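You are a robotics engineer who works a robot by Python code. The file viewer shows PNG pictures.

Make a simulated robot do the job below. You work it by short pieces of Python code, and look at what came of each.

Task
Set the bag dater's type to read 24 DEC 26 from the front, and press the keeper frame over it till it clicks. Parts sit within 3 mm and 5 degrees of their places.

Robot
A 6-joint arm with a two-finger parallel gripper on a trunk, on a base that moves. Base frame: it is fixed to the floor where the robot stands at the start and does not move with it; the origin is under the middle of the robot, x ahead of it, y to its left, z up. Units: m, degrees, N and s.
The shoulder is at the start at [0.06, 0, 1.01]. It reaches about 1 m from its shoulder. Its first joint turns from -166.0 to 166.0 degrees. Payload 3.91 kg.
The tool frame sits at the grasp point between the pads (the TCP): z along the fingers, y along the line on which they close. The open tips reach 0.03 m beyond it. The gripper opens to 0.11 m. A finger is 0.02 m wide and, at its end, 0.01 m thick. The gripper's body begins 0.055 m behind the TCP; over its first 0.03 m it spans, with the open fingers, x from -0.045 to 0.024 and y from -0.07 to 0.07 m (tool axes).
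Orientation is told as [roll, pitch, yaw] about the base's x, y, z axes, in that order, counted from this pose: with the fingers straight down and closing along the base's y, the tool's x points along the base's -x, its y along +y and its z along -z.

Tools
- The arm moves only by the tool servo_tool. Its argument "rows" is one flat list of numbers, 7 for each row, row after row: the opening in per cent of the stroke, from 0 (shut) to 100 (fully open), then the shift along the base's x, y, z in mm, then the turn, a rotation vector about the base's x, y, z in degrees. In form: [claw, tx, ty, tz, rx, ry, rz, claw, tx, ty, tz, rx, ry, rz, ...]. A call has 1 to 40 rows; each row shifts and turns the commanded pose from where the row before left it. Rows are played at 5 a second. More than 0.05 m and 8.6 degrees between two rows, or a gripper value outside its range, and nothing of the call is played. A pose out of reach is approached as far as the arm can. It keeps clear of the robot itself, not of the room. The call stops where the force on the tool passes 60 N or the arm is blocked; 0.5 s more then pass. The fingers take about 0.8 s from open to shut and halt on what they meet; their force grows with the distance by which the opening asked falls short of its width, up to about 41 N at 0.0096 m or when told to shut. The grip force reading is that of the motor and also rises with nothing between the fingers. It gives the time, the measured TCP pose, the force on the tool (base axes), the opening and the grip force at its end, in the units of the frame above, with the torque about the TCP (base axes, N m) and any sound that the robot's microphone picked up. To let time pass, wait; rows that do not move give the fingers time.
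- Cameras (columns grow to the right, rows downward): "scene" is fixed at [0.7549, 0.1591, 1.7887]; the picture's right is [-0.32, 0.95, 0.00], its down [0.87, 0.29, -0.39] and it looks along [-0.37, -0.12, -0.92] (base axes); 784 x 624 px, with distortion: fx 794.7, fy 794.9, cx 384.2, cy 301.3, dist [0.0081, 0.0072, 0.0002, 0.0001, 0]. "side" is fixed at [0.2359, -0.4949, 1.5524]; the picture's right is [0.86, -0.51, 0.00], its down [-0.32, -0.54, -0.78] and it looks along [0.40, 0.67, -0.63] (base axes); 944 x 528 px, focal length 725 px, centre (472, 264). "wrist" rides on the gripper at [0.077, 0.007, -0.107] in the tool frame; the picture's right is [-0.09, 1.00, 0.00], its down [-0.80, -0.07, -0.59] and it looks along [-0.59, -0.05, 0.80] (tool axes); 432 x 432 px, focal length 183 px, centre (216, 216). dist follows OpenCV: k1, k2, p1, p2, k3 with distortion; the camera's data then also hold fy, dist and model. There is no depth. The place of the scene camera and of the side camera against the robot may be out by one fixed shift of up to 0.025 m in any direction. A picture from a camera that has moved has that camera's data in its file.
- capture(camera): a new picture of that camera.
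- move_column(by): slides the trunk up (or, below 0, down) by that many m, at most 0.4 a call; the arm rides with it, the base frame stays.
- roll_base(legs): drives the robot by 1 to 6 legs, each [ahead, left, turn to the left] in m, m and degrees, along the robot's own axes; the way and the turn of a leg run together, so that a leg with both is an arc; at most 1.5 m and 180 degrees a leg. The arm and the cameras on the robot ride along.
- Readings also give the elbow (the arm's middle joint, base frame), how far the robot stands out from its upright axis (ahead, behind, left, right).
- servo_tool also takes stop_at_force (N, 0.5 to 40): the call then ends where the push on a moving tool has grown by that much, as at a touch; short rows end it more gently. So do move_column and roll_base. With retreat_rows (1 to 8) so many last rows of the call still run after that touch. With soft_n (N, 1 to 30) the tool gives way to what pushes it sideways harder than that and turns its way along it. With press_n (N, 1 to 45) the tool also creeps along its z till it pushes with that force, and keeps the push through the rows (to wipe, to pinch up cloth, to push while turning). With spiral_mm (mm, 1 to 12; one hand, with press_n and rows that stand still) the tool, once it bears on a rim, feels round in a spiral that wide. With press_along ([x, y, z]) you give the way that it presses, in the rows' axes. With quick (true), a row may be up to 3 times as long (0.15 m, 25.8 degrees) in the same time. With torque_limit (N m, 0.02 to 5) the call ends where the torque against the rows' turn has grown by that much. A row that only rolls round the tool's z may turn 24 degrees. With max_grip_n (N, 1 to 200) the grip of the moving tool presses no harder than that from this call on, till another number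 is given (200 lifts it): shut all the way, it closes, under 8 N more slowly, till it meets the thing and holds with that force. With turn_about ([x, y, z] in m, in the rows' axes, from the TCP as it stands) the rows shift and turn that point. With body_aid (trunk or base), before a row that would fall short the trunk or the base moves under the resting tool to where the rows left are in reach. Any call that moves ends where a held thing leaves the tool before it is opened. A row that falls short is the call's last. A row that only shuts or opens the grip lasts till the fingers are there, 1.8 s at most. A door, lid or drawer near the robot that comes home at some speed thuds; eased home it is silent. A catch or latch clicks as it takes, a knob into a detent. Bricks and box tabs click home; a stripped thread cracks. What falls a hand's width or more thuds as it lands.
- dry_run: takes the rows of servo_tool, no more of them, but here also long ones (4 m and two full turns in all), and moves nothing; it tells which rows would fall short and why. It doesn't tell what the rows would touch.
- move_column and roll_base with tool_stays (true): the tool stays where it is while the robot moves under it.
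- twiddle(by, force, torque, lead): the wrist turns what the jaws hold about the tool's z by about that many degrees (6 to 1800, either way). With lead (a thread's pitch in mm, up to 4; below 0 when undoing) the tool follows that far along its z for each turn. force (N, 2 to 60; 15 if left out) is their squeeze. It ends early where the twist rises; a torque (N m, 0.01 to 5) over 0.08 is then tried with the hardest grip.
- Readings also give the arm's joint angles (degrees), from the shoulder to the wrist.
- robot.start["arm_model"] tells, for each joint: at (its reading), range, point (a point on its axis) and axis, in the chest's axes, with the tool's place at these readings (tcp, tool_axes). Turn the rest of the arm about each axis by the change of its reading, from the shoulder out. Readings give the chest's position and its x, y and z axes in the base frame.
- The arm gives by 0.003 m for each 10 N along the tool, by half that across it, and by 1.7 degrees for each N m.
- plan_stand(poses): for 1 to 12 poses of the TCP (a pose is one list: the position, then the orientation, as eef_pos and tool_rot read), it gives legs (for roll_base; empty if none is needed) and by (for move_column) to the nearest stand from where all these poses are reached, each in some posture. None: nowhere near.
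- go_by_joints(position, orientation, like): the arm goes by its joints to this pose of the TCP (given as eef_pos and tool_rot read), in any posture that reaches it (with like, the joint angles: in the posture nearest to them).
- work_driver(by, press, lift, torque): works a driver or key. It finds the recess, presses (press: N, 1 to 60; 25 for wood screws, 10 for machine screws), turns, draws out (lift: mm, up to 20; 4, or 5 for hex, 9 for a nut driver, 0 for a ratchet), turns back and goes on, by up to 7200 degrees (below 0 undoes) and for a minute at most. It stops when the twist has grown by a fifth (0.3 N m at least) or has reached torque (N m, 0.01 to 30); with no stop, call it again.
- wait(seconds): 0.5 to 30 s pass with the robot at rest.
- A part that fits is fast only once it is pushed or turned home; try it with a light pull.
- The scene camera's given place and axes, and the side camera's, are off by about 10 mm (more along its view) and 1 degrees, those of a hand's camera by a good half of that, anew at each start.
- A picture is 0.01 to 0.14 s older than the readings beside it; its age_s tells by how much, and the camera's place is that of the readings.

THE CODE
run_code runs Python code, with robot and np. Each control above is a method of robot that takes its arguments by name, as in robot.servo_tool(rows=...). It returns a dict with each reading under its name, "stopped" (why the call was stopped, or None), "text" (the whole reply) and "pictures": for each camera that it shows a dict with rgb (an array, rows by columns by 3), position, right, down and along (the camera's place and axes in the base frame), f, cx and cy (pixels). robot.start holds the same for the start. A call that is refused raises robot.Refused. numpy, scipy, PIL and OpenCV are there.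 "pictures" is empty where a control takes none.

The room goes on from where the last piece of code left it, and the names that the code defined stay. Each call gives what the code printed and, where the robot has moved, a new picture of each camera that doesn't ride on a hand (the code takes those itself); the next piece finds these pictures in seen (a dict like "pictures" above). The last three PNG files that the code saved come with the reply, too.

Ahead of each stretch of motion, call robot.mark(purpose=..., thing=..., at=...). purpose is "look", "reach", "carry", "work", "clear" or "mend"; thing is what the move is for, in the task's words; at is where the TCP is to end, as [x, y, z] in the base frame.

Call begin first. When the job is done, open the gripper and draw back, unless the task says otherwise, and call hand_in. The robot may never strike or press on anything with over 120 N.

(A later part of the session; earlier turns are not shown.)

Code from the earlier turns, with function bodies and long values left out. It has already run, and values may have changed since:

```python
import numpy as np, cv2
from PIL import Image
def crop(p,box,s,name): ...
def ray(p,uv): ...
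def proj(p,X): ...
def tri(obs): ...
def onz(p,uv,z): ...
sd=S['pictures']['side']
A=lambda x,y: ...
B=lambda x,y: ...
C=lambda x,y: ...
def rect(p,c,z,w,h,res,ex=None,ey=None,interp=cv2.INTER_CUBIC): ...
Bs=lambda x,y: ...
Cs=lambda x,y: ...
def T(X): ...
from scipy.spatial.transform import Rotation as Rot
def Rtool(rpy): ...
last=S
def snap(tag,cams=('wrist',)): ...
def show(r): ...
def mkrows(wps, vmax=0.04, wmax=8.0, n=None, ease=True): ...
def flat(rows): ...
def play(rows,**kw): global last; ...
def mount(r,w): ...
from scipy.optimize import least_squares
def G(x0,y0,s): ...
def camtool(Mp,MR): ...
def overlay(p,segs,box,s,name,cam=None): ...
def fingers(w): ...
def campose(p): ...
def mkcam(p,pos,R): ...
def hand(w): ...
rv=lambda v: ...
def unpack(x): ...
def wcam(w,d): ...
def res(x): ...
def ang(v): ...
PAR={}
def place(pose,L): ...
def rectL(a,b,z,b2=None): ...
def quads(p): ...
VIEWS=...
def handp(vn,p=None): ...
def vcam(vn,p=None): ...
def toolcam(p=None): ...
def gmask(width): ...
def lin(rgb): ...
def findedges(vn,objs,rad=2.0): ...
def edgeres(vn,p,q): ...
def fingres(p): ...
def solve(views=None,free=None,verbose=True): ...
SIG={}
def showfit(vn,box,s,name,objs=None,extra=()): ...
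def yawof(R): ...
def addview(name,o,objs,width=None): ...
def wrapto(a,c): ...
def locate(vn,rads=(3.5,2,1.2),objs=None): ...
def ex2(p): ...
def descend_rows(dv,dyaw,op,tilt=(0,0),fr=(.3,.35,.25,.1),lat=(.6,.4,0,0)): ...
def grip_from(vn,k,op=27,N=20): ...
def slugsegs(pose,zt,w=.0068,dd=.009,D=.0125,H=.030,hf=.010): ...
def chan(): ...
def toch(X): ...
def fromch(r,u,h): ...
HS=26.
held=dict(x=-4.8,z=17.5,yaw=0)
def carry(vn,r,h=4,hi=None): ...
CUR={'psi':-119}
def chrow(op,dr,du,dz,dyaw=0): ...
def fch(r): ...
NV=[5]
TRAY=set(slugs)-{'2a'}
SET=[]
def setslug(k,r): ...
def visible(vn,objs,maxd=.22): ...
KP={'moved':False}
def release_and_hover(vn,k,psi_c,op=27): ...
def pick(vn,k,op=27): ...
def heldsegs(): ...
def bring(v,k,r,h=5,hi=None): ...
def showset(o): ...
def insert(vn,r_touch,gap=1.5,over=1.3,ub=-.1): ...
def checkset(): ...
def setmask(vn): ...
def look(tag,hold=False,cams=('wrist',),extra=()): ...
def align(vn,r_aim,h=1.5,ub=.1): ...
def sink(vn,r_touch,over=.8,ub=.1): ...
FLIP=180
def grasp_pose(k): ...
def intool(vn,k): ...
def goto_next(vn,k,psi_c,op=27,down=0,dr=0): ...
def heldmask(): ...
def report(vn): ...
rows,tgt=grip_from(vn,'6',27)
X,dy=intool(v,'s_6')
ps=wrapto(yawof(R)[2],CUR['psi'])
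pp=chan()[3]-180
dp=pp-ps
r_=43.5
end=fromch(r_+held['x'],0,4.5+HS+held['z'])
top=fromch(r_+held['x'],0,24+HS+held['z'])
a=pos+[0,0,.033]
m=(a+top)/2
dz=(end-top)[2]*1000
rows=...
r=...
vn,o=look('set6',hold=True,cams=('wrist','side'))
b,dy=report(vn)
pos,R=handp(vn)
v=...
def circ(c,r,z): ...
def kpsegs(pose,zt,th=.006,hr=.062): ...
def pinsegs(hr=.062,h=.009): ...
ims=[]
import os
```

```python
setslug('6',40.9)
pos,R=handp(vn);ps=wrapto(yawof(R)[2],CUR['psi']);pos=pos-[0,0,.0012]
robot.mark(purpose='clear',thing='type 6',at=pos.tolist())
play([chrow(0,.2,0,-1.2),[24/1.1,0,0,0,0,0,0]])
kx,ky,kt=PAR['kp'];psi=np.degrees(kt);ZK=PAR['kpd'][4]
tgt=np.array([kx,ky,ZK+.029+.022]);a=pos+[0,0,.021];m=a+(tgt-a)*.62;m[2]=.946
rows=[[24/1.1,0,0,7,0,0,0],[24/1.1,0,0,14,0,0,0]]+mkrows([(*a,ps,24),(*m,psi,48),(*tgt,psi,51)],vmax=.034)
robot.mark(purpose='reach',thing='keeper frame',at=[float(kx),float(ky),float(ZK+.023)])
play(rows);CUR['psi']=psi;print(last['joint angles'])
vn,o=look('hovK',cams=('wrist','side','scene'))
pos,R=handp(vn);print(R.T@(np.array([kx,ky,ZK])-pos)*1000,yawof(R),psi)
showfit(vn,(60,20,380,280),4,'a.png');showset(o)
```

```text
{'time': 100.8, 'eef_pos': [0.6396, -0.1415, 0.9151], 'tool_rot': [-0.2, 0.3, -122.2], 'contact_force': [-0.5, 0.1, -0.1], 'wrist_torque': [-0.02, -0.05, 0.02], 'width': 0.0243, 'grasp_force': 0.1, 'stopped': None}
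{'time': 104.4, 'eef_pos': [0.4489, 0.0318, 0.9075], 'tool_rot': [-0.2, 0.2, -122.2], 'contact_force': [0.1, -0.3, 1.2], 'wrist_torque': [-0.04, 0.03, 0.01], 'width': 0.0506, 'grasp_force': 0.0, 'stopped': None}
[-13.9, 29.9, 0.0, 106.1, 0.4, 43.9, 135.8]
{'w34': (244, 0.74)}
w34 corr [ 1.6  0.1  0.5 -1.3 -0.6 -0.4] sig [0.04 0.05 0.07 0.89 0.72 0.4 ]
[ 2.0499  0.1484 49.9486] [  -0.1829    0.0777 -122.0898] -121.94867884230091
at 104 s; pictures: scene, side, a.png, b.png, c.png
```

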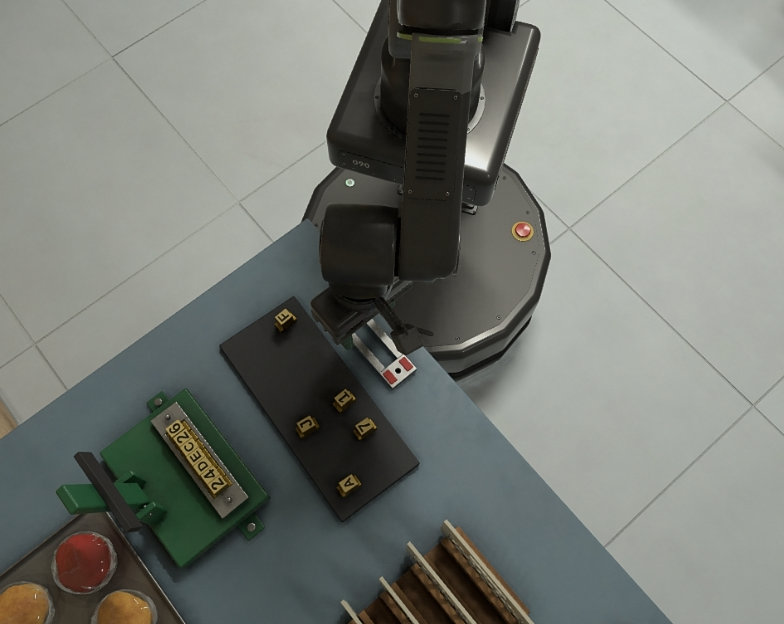

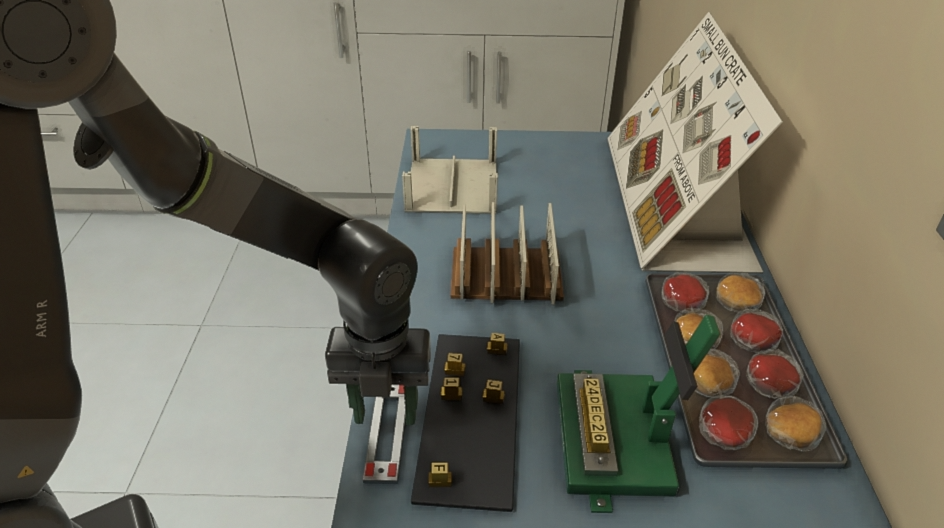

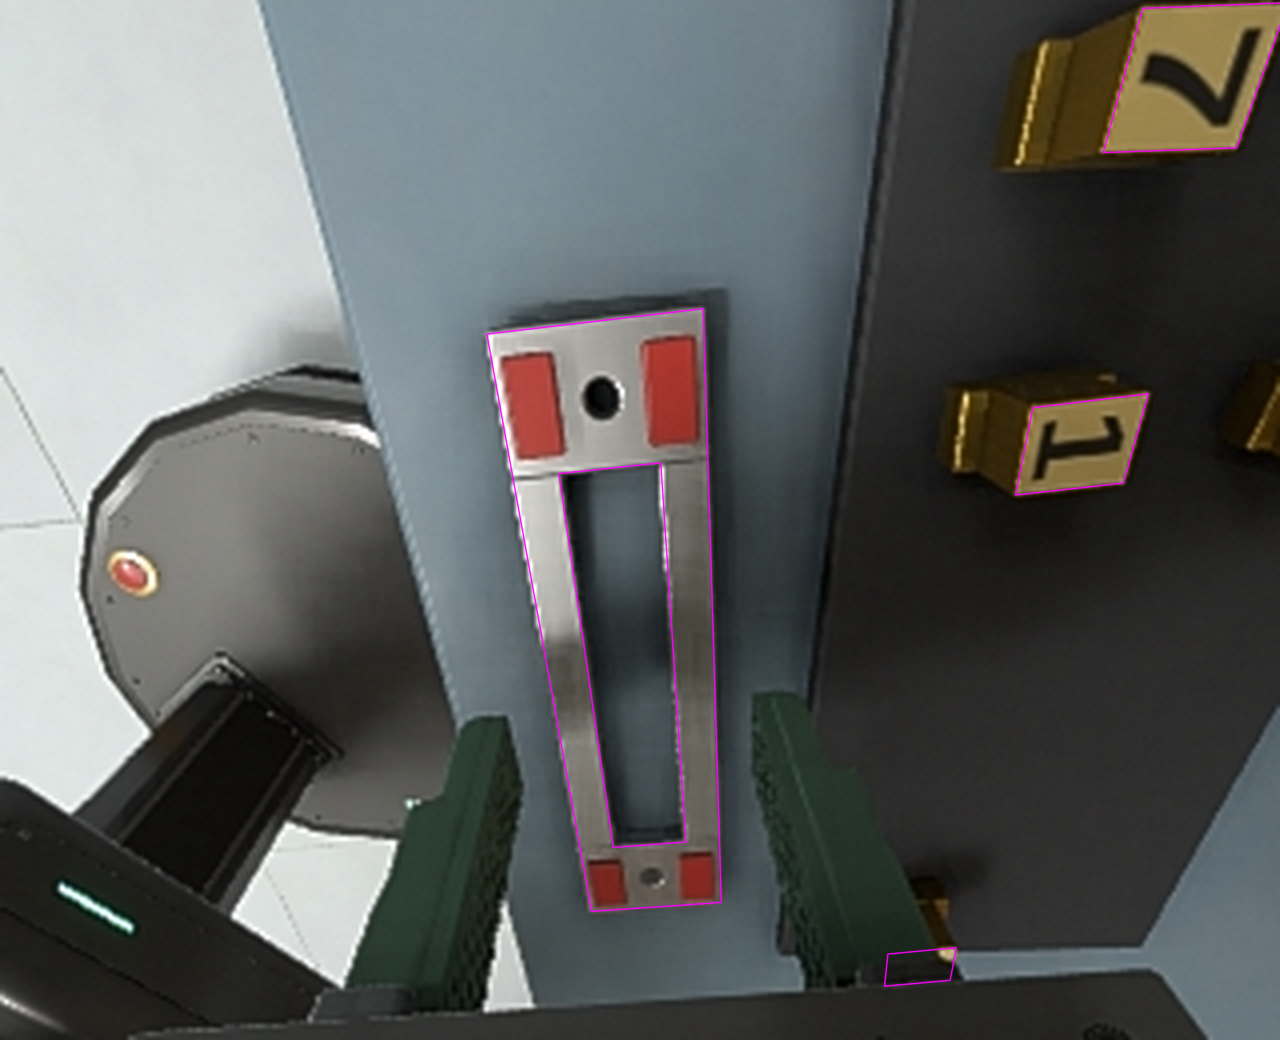

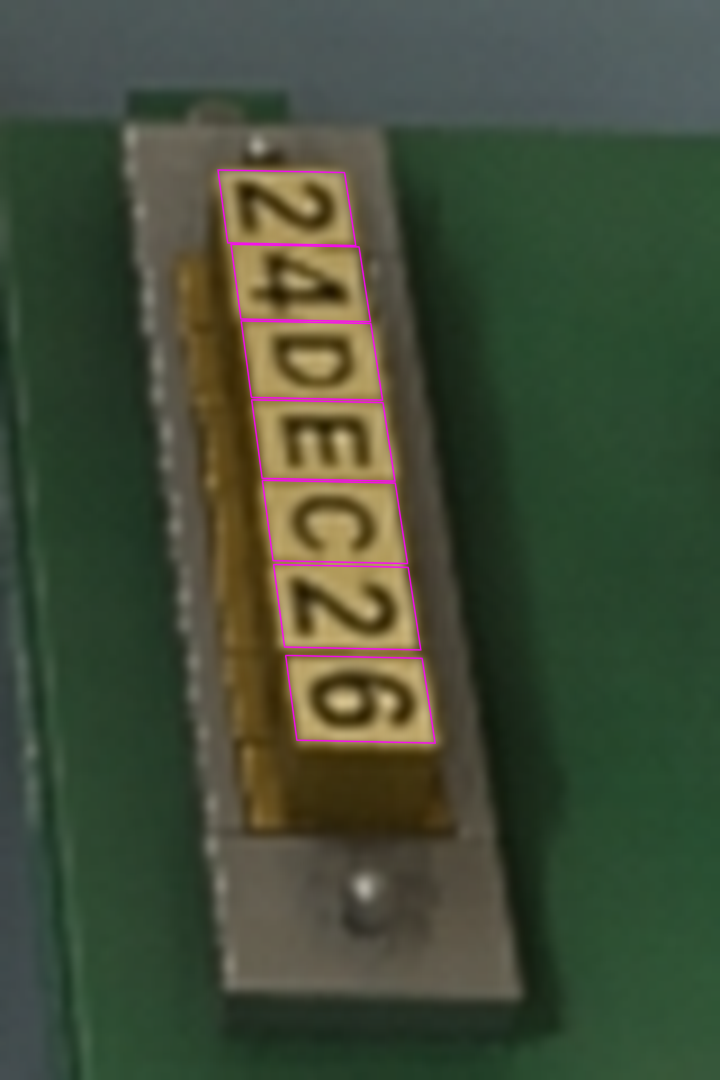

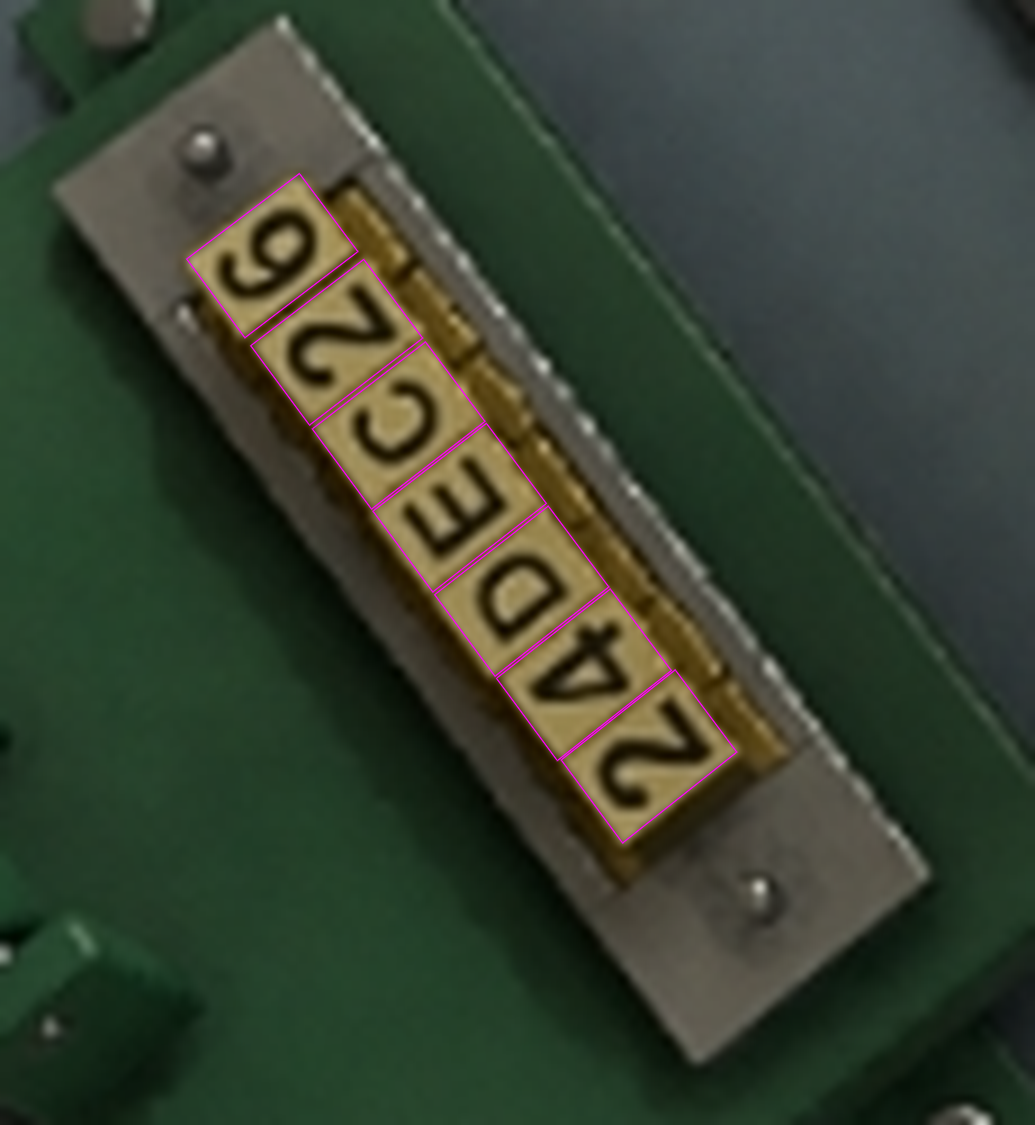

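```python
tgt=np.array([kx,ky,ZK+.0228]);e=yawof(R)
rows=descend_rows(tgt-pos,wrapto(psi-e[2],0),49)
robot.mark(purpose='reach',thing='keeper frame',at=tgt.tolist())
r=play(rows,stop_at_force=4)
assert r['stopped'] is None
play([[0,0,0,0,0,0,0]],max_grip_n=38)
KP['moved']=True
vn,o=look('gripK',cams=('wrist','side'))
pos,R=handp(vn);print(R.T@(np.array([kx,ky,ZK])-pos)*1000,yawof(R),psi)
showfit(vn,(130,50,300,280),5,'a.png',objs=['kpo','kpi'])
crop(o['side'],(335,380,435,490),10,'b.png')
```

```text
{'time': 105.9, 'eef_pos': [0.4511, 0.033, 0.88], 'tool_rot': [-0.3, 0.2, -122.1], 'contact_force': [-1.0, -0.4, -0.4], 'wrist_torque': [0.01, 0.04, -0.01], 'width': 0.0489, 'grasp_force': 0.1, 'stopped': None}
{'time': 107.2, 'eef_pos': [0.451, 0.0328, 0.8799], 'tool_rot': [-0.4, 0.1, -122.2], 'contact_force': [0.6, 0.4, -0.5], 'wrist_torque': [0.02, 0.0, -0.01], 'width': 0.0392, 'grasp_force': 41.1, 'stopped': None}
  >> mean force: [-0.24, -0.08, 0.13]
{'w35': (108, 0.85)}
w35 corr [ 1.  -1.   0.1  8.3 10.7  1.6] sig [0.04 0.12 0.19 1.81 1.69 1.21]
[-0.3639  0.1861 24.1501] [  -1.2516   -0.0059 -122.1273] -121.94867884230091
at 107 s; pictures: scene, side, a.png, b.png
```

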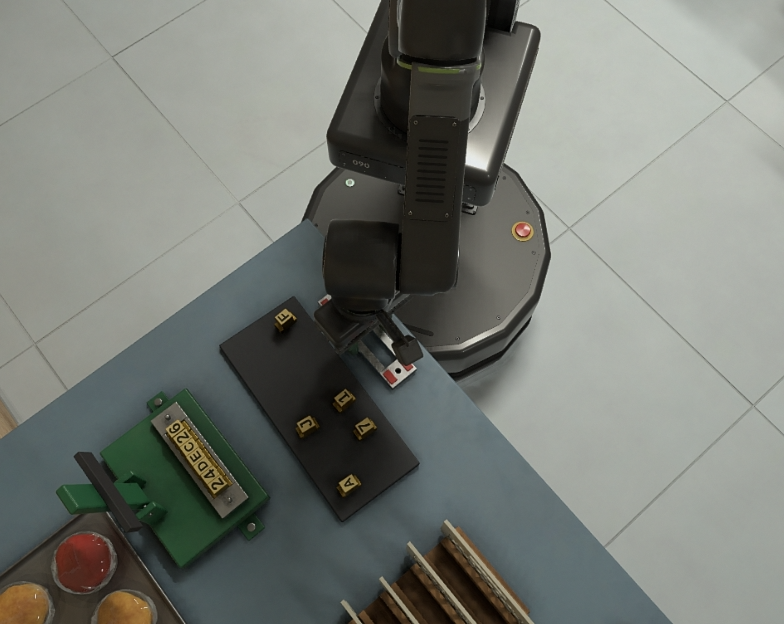

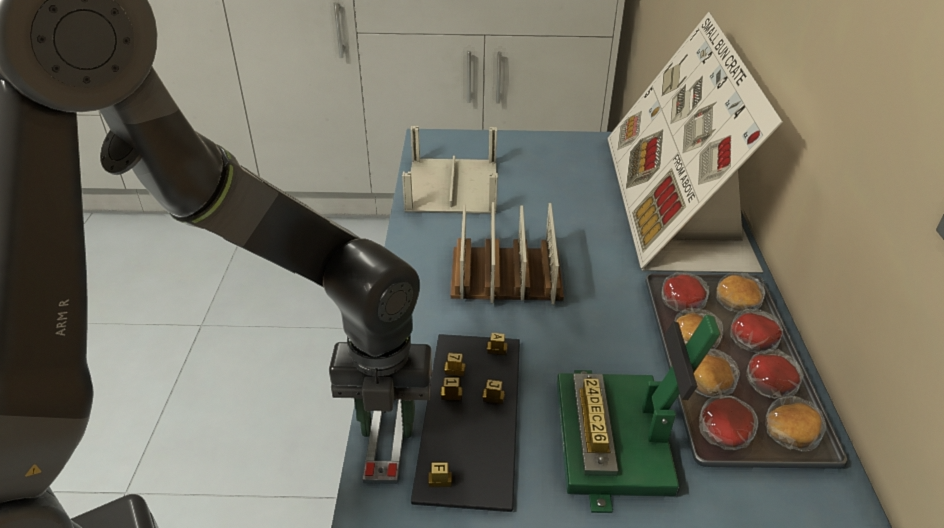

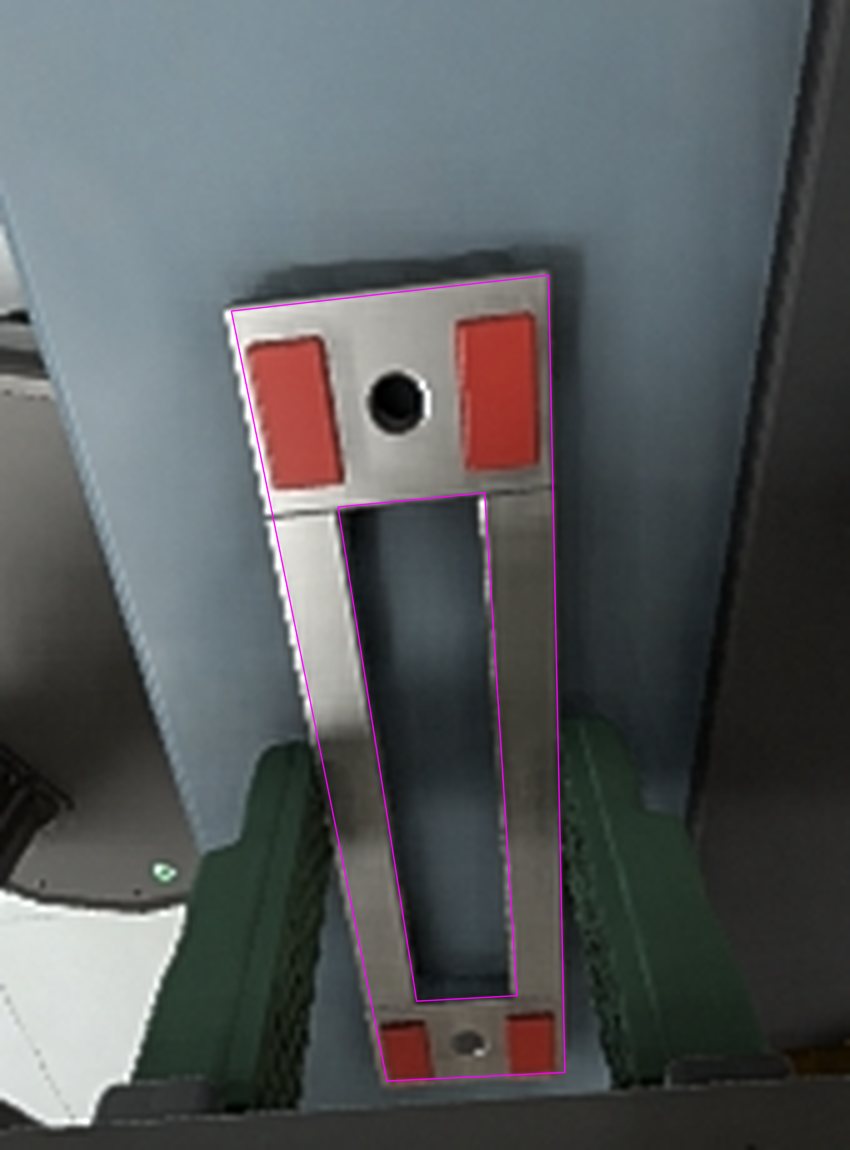

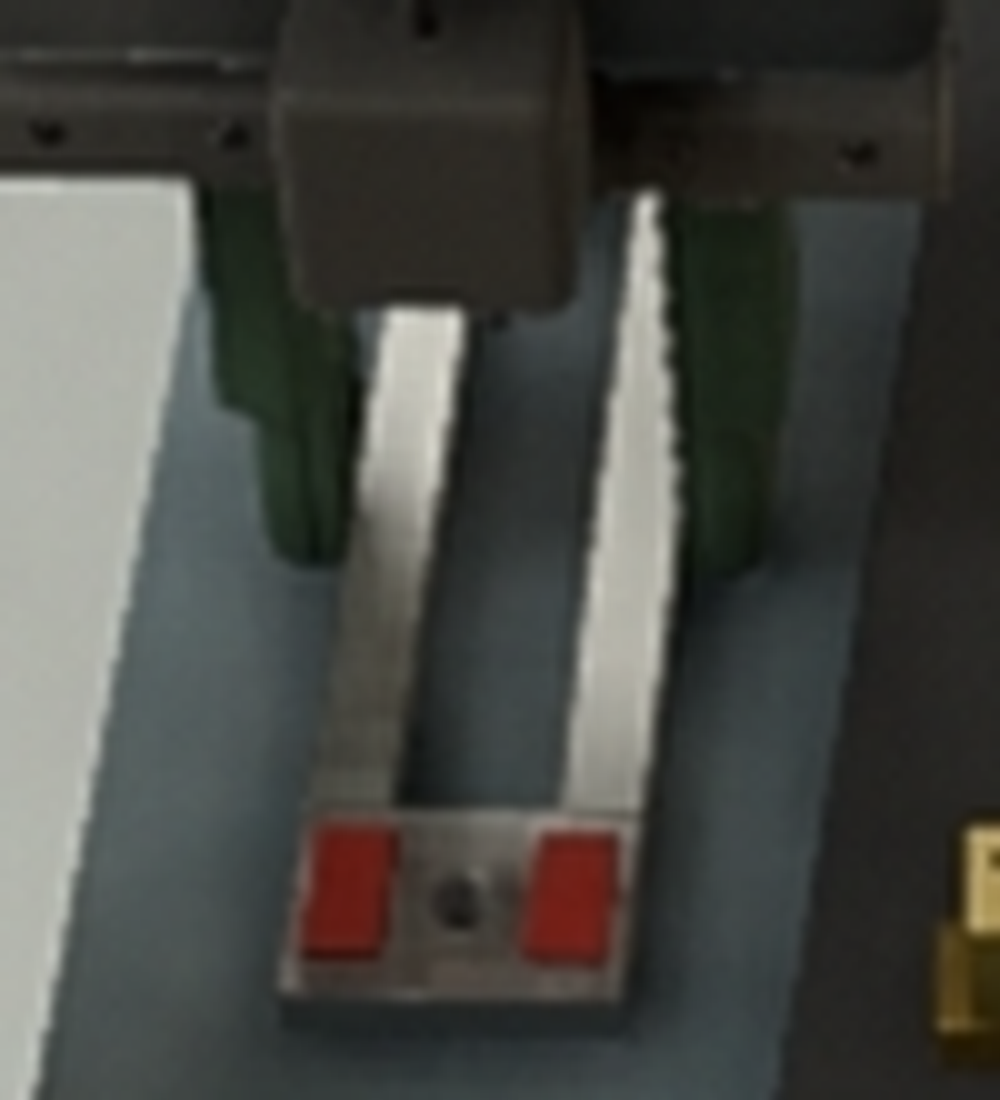

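```python
wK=VIEWS[vn]['p'];vK=vn
def keeper_in_tool(rgb,width=.0392):
    p=dict(wK);p['rgb']=rgb;VIEWS['tmp']=dict(p=p,kind='w',width=width+.003,objs=['kpo','kpi']);PAR['v_tmp']=PAR.get('v_tmpinit',np.zeros(6)).copy()
    locate('tmp',rads=(2.5,1.5,1.0));pos,R=handp('tmp');PAR['v_tmpinit']=PAR['v_tmp'].copy()
    t=PAR['kp'][2];Rk=Rot.from_euler('z',t).as_matrix();c=np.array([*PAR['kp'][:2],ZK])
    Tp=R.T@(c-pos);TR=R.T@Rk
    print('keeper in tool',Tp*1000,'x-axis',TR[:,0],'y-axis',TR[:,1],(SIG['v_tmp']*1000).round(2));return Tp,TR
KT=keeper_in_tool(wK['rgb'])
posK,RK=handp('tmp');print(posK,yawof(RK))
ps=wrapto(yawof(RK)[2],CUR['psi']);pp=chan()[3]-180
TH=8.
zt=KT[0][2]*1000+TH
end=fromch(KT[0][0]*1000,0,17.4+4+zt);a=posK+[0,0,.04];m=a+(end-a)*.5;m[2]=end[2]+.012;m0=posK+(end-posK)*.12;m0[2]=end[2]+.001;m2=posK+(end-posK)*.93;m2[2]=end[2]+.008
rows=[[0,0,0,5,0,0,0],[0,0,0,14,0,0,0],[0,0,0,21,0,0,0]]+mkrows([(*a,ps,0),(*m0,ps,0),(*m,pp,0),(*m2,pp,0),(*end,pp,0)],vmax=.03)
print(np.round(np.array(rows)[:,1:4],1));print(end)
robot.mark(purpose='carry',thing='keeper frame',at=fromch(0,0,zt).tolist())
play(rows)
o=snap('overK',('wrist','side'))
KT=keeper_in_tool(o['wrist']['rgb'])
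showfit('tmp',(110,20,320,280),5,'a.png',objs=['kpo','kpi'])
crop(o['side'],(550,330,660,490),8,'b.png')
```

```text
{'tmp': (85, 0.47)}
keeper in tool [-0.0104 -0.3166 22.6236] x-axis [-1.      0.0015 -0.0008] y-axis [ 0.0016  1.     -0.0081] [0.08 0.06 0.16 2.28 2.74 1.03]
[0.4525 0.031  0.8808] [  -0.4661    0.045  -122.0377]
[[  0.    0.    5. ]
 [  0.    0.   14. ]
 [  0.    0.   21. ]
 [  7.3  -4.6   5.1]
 [ 16.1 -10.    8.7]
 [ 22.7 -14.2   5.2]
 [ 23.6 -14.7   3.9]
 [ 23.9 -14.9   2.2]
 [ 23.7 -14.8   0.3]
 [ 24.  -15.   -0.4]
 [ 23.9 -14.9  -1. ]
 [ 23.3 -14.5  -1.7]
 [ 16.6 -10.4  -3.9]
 [  7.4  -4.6  -5. ]]
[ 0.6649 -0.1017  0.9343]
{'time': 110.6, 'eef_pos': [0.6641, -0.0996, 0.9343], 'tool_rot': [-0.4, 0.1, -122.2], 'contact_force': [0.1, 1.2, -2.0], 'wrist_torque': [0.0, 0.0, 0.02], 'width': 0.0392, 'grasp_force': 40.6, 'stopped': None}
{'tmp': (75, 0.6)}
keeper in tool [ 0.1113 -0.2479 22.2655] x-axis [-1.      0.001   0.0017] y-axis [ 0.001   1.     -0.0079] [0.08 0.06 0.17 2.37 2.76 1.17]
at 111 s; pictures: scene, side, a.png, b.png
```

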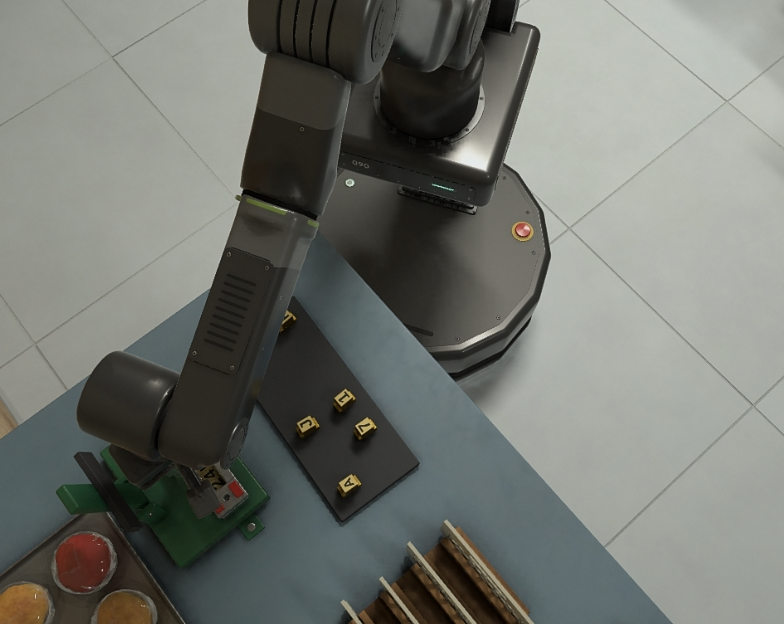

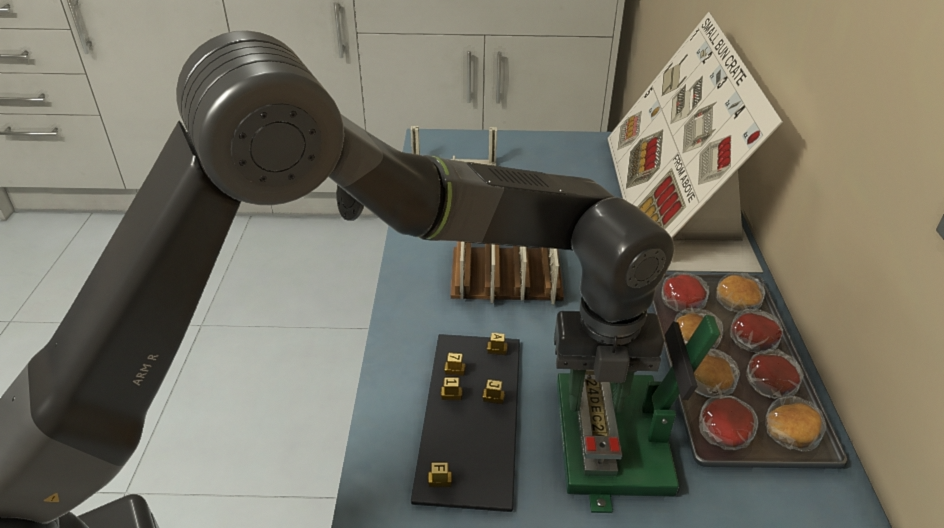

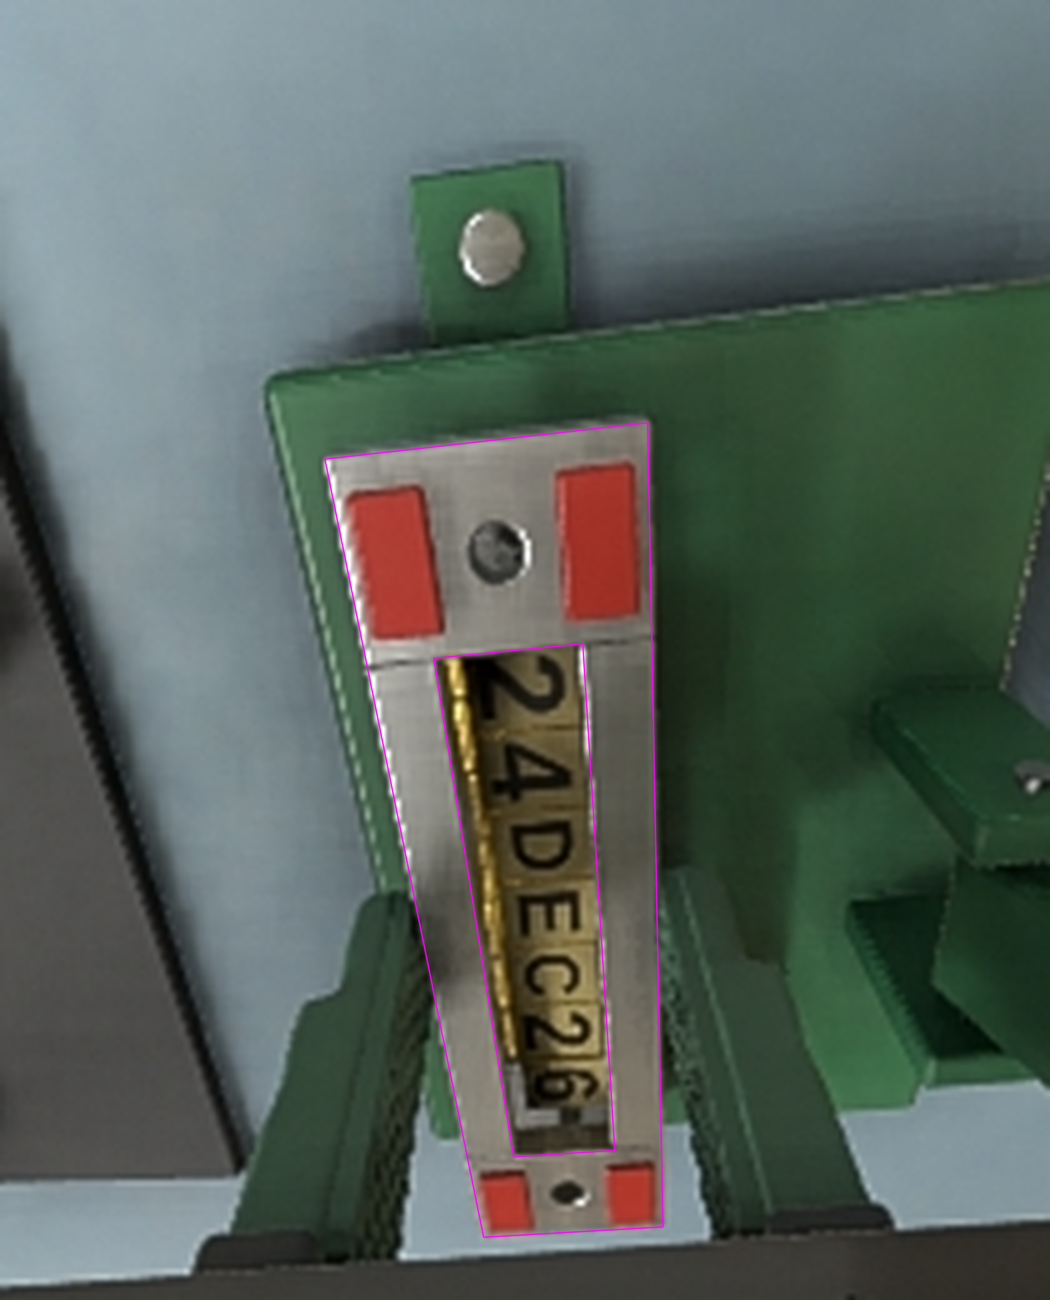

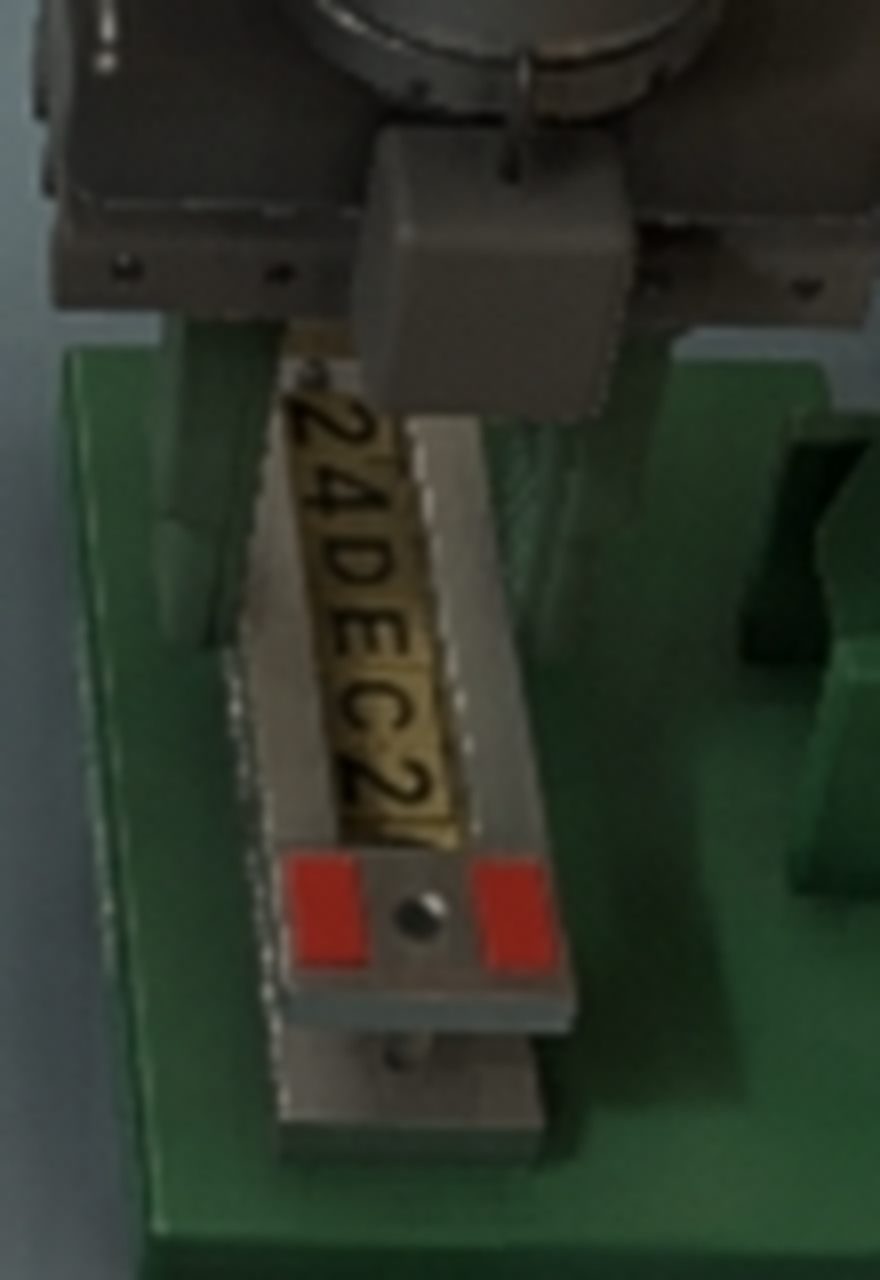

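```python
# left bolt head as a point feature, base outline as edges
def blob(vn,X,rad=.007):
    V=VIEWS[vn];c=vcam(vn);rgb=V['p']['rgb'].astype(float)
    uv=proj(c,np.array(circ(X,rad,X[2])));m=np.zeros(rgb.shape[:2],np.uint8);cv2.fillConvexPoly(m,np.round(uv).astype(np.int32),1)
    g=(rgb[...,0]/(rgb[...,1]+1));w=np.clip((g-.65)/.25,0,1)*m
    ys,xs=np.indices(w.shape);return np.array([(w*xs).sum(),(w*ys).sum()])/w.sum()
Xb,e=tri([(vcam('sc'),B(906,706)),(vcam('w1'),G(265,120,9)(508,188)),(vcam('w2'),G(60,40,4)(1124,585))]);print(toch(Xb),e)
obs=[(vcam(v),blob(v,Xb)) for v in('w1','w2','w3','w26','w30','w31','w32','w33') if 10<proj(vcam(v),Xb)[0,1]<260 and 10<proj(vcam(v),Xb)[0,0]<420]
Xb,e=tri(obs);print(len(obs),toch(Xb),e)
def lookK(o):
    vn='w%d'%NV[0];NV[0]+=1;addview(vn,o,[]);c=vcam(vn);q=quads(PAR)
    VIEWS[vn]['objs']=[k for k in visible(vn,['s_'+k for k in sorted(TRAY)]) if ((q[k]-c['position'])@c['along']).min()>.02]
    V=VIEWS[vn]
    for rad in(3,1.5,1):
        findedges(vn,V['objs'],rad);ub=blob(vn,Xb,.008)
        def f(x):
            p=dict(PAR);p['v_'+vn]=x;e=edgeres(vn,p,q);e=np.sign(e)*np.sqrt(2*np.log1p(e*e/2))
            return np.r_[e*.5,(proj(vcam(vn,p),Xb)[0]-ub)/.1,x[:3]/.001,x[3:]/.002]
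        s=least_squares(f,PAR['v_'+vn],x_scale=.001);PAR['v_'+vn]=s.x
    print(vn,V['objs'],len(V['e']),'corr',(s.x*1000).round(1),'sig',(np.sqrt(np.diag(np.linalg.inv(s.jac.T@s.jac)))*1000).round(2))
    return vn
def reportK(vn):
    pos,R=handp(vn);Tp,TR=KT;out=[]
    for s in(-1,0,1):
        X=pos+R@(Tp+TR@np.array([s*.062,0,-TH/1000]));out.append(toch(X))
    print('keeper underside L/M/R',np.round(out,2).tolist(),yawof(R));return np.array(out)
vn=lookK(o);reportK(vn)
pos,R=handp(vn)
showfit(vn,(0,0,432,290),3.3,'a.png',objs=VIEWS[vn]['objs']+['t_'+s for s in SET],extra=[circ(Xb,.0045,Xb[2])]+pinsegs())
showfit(vn,(185,110,255,260),9,'b.png',objs=['t_'+s for s in SET],extra=pinsegs())
Tp,TR=KT
ks=[np.array([pos+R@(Tp+TR@np.array(x)) for x in L+L[:1]]) for L in(rectL(*PAR['kpd'][:2],0),rectL(*PAR['kpd'][2:4],0))]
overlay(o['side'],ks,(560,370,640,490),10,'c.png',vcam('sd'))
```

```text
[-96.7431   0.1024 -25.7491] [np.float64(0.4), np.float64(0.1), np.float64(0.2)]
6 [-96.4155   0.2795 -25.9288] [np.float64(0.4), np.float64(0.1), np.float64(0.1), np.float64(0.2), np.float64(0.3), np.float64(0.4)]
w36 ['s_1', 's_F', 's_J'] 87 corr [ 0.3  0.4 -0.1 -0.  -1.2 -1.7] sig [0.11 0.11 0.23 1.48 1.19 0.54]
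keeper underside L/M/R [[-63.72, -0.86, 22.2], [-1.72, -0.96, 21.98], [60.28, -1.06, 21.77]] [  -0.4077    0.1022 -122.2185]
at 111 s; pictures: a.png, b.png, c.png
```

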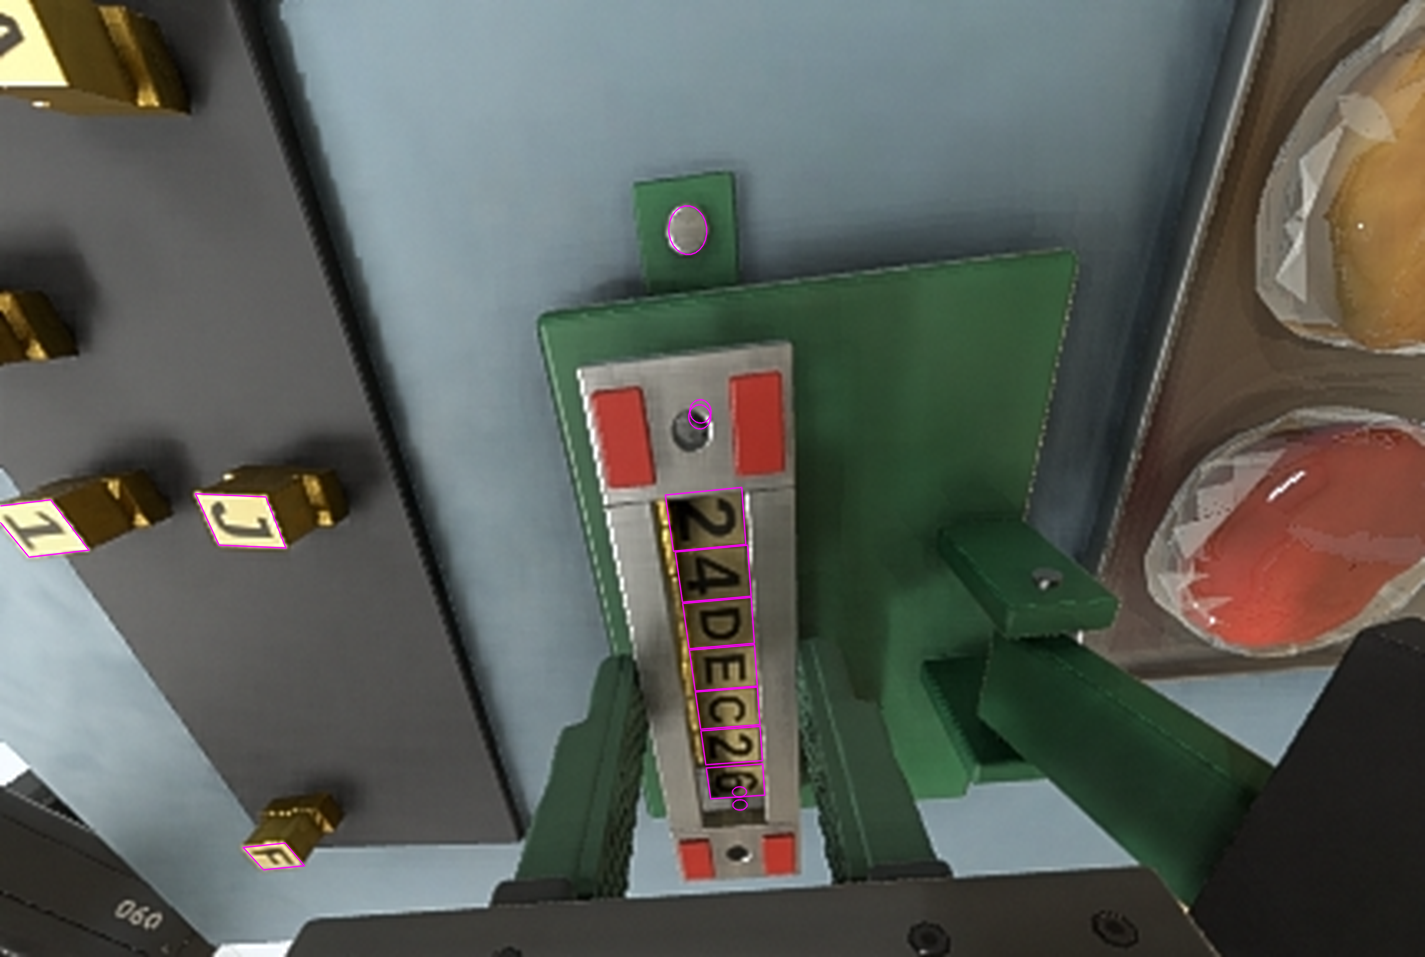

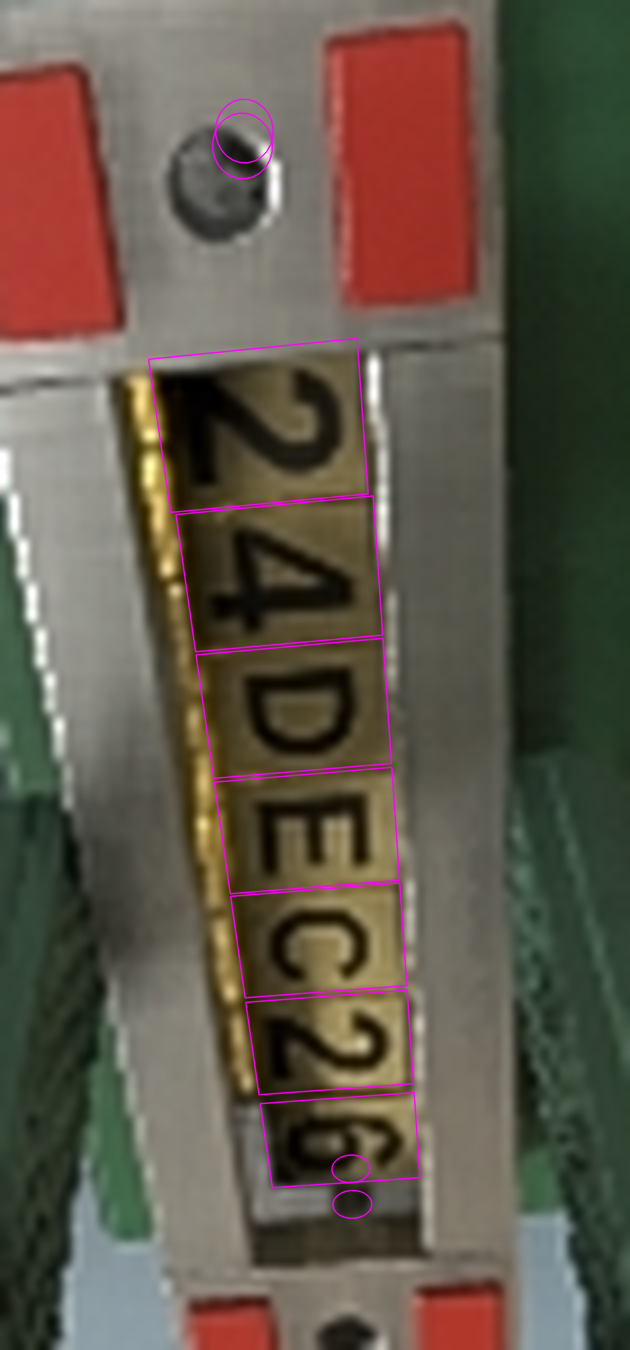

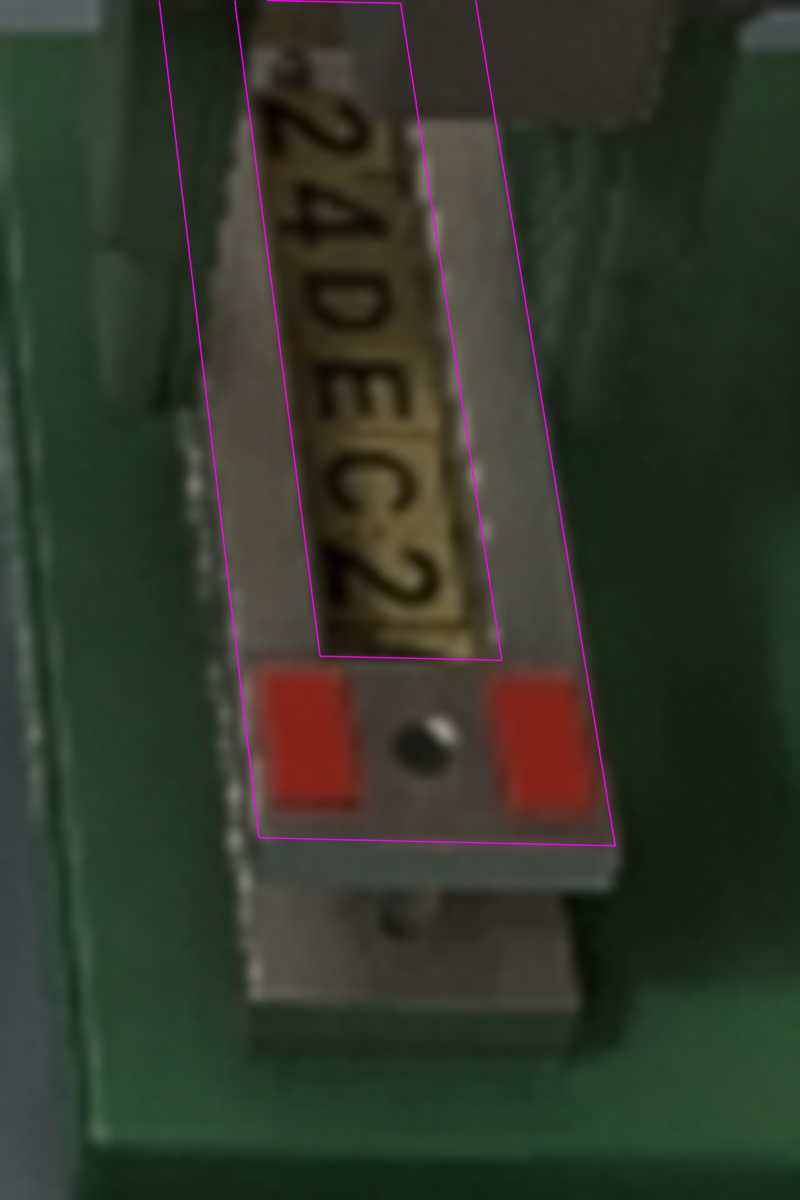

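```python
robot.mark(purpose='carry',thing='keeper frame',at=fromch(0,0,zt).tolist())
r=play([chrow(0,.9,.6,-.8,.1),chrow(0,.4,.2,-1.5),chrow(0,0,0,-2.2),chrow(0,0,0,-3.5),chrow(0,0,0,-3.5),chrow(0,0,0,-3),chrow(0,0,0,-2.5),chrow(0,0,0,-2.5),chrow(0,0,0,-2.5)],stop_at_force=4);print(fch(r));print(r['text'])
def checkK():
    global KT
    o=snap('K',('wrist','side'));KT=keeper_in_tool(o['wrist']['rgb']);vn=lookK(o);out=reportK(vn)
    showfit(vn,(140,50,300,280),5.5,'a.png',objs=['t_'+s for s in SET],extra=pinsegs())
    crop(o['side'],(560,380,640,490),11,'b.png');return vn,o,out
vn,o,out=checkK()
```

```text
{'time': 113.2, 'eef_pos': [0.6647, -0.1027, 0.913], 'tool_rot': [-0.4, 0.2, -122.2], 'contact_force': [-1.7, -0.1, -2.5], 'wrist_torque': [0.04, -0.02, 0.0], 'width': 0.0392, 'grasp_force': 41.0, 'stopped': "stopped in row 9: the force on the tool changed by as much as was asked; the commanded pose now lies on the row's line, as far along as the tool got"}
  >> heard: snap
[ 1.  -1.4 -2.5]
time: 113.2
eef_pos: [0.6647, -0.1027, 0.913]
tool_rot: [-0.4, 0.2, -122.2]
contact_force: [-1.7, -0.1, -2.5]
wrist_torque: [0.04, -0.02, 0.0]
width: 0.0392
grasp_force: 41.0
joint angles: [3.5, 51.3, 0.0, 63.8, 0.2, 65.1, 118.6]
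elbow: [0.3628, -0.018, 1.3176]
joints allow a turn about the tool's z of: [50.0, -290.0]
trunk travel left (down, up): [-0.425, 0.115]
robot x, y, heading: [-0.0005, 0.0005, -0.0]
stands out: [0.737, 0.28, 0.28, 0.28]
chest position: [0.0023, 0.0004, 1.0104]
chest axes: [[1.0, 0.0, -0.0018], [0.0, 1.0, 0.0002], [0.0018, -0.0002, 1.0]]
heard: snap
stopped in row 9: the force on the tool changed by as much as was asked; the commanded pose now lies on the row's line, as far along as the tool got
{'tmp': (59, 0.85)}
keeper in tool [ 0.1505 -0.1059 22.5523] x-axis [-1.      0.0025  0.0046] y-axis [ 0.0025  1.     -0.0078] [0.1  0.07 0.19 2.41 2.79 1.46]
w37 ['s_J'] 48 corr [-0.2  0.5 -0.2 -0.6 -0.3 -1.1] sig [0.15 0.1  0.23 1.89 1.9  0.73]
keeper underside L/M/R [[-61.98, 0.21, 1.08], [0.02, 0.15, 0.68], [62.02, 0.09, 0.29]] [  -0.3578    0.1027 -122.267 ]
at 113 s; pictures: scene, side, a.png, b.png
```

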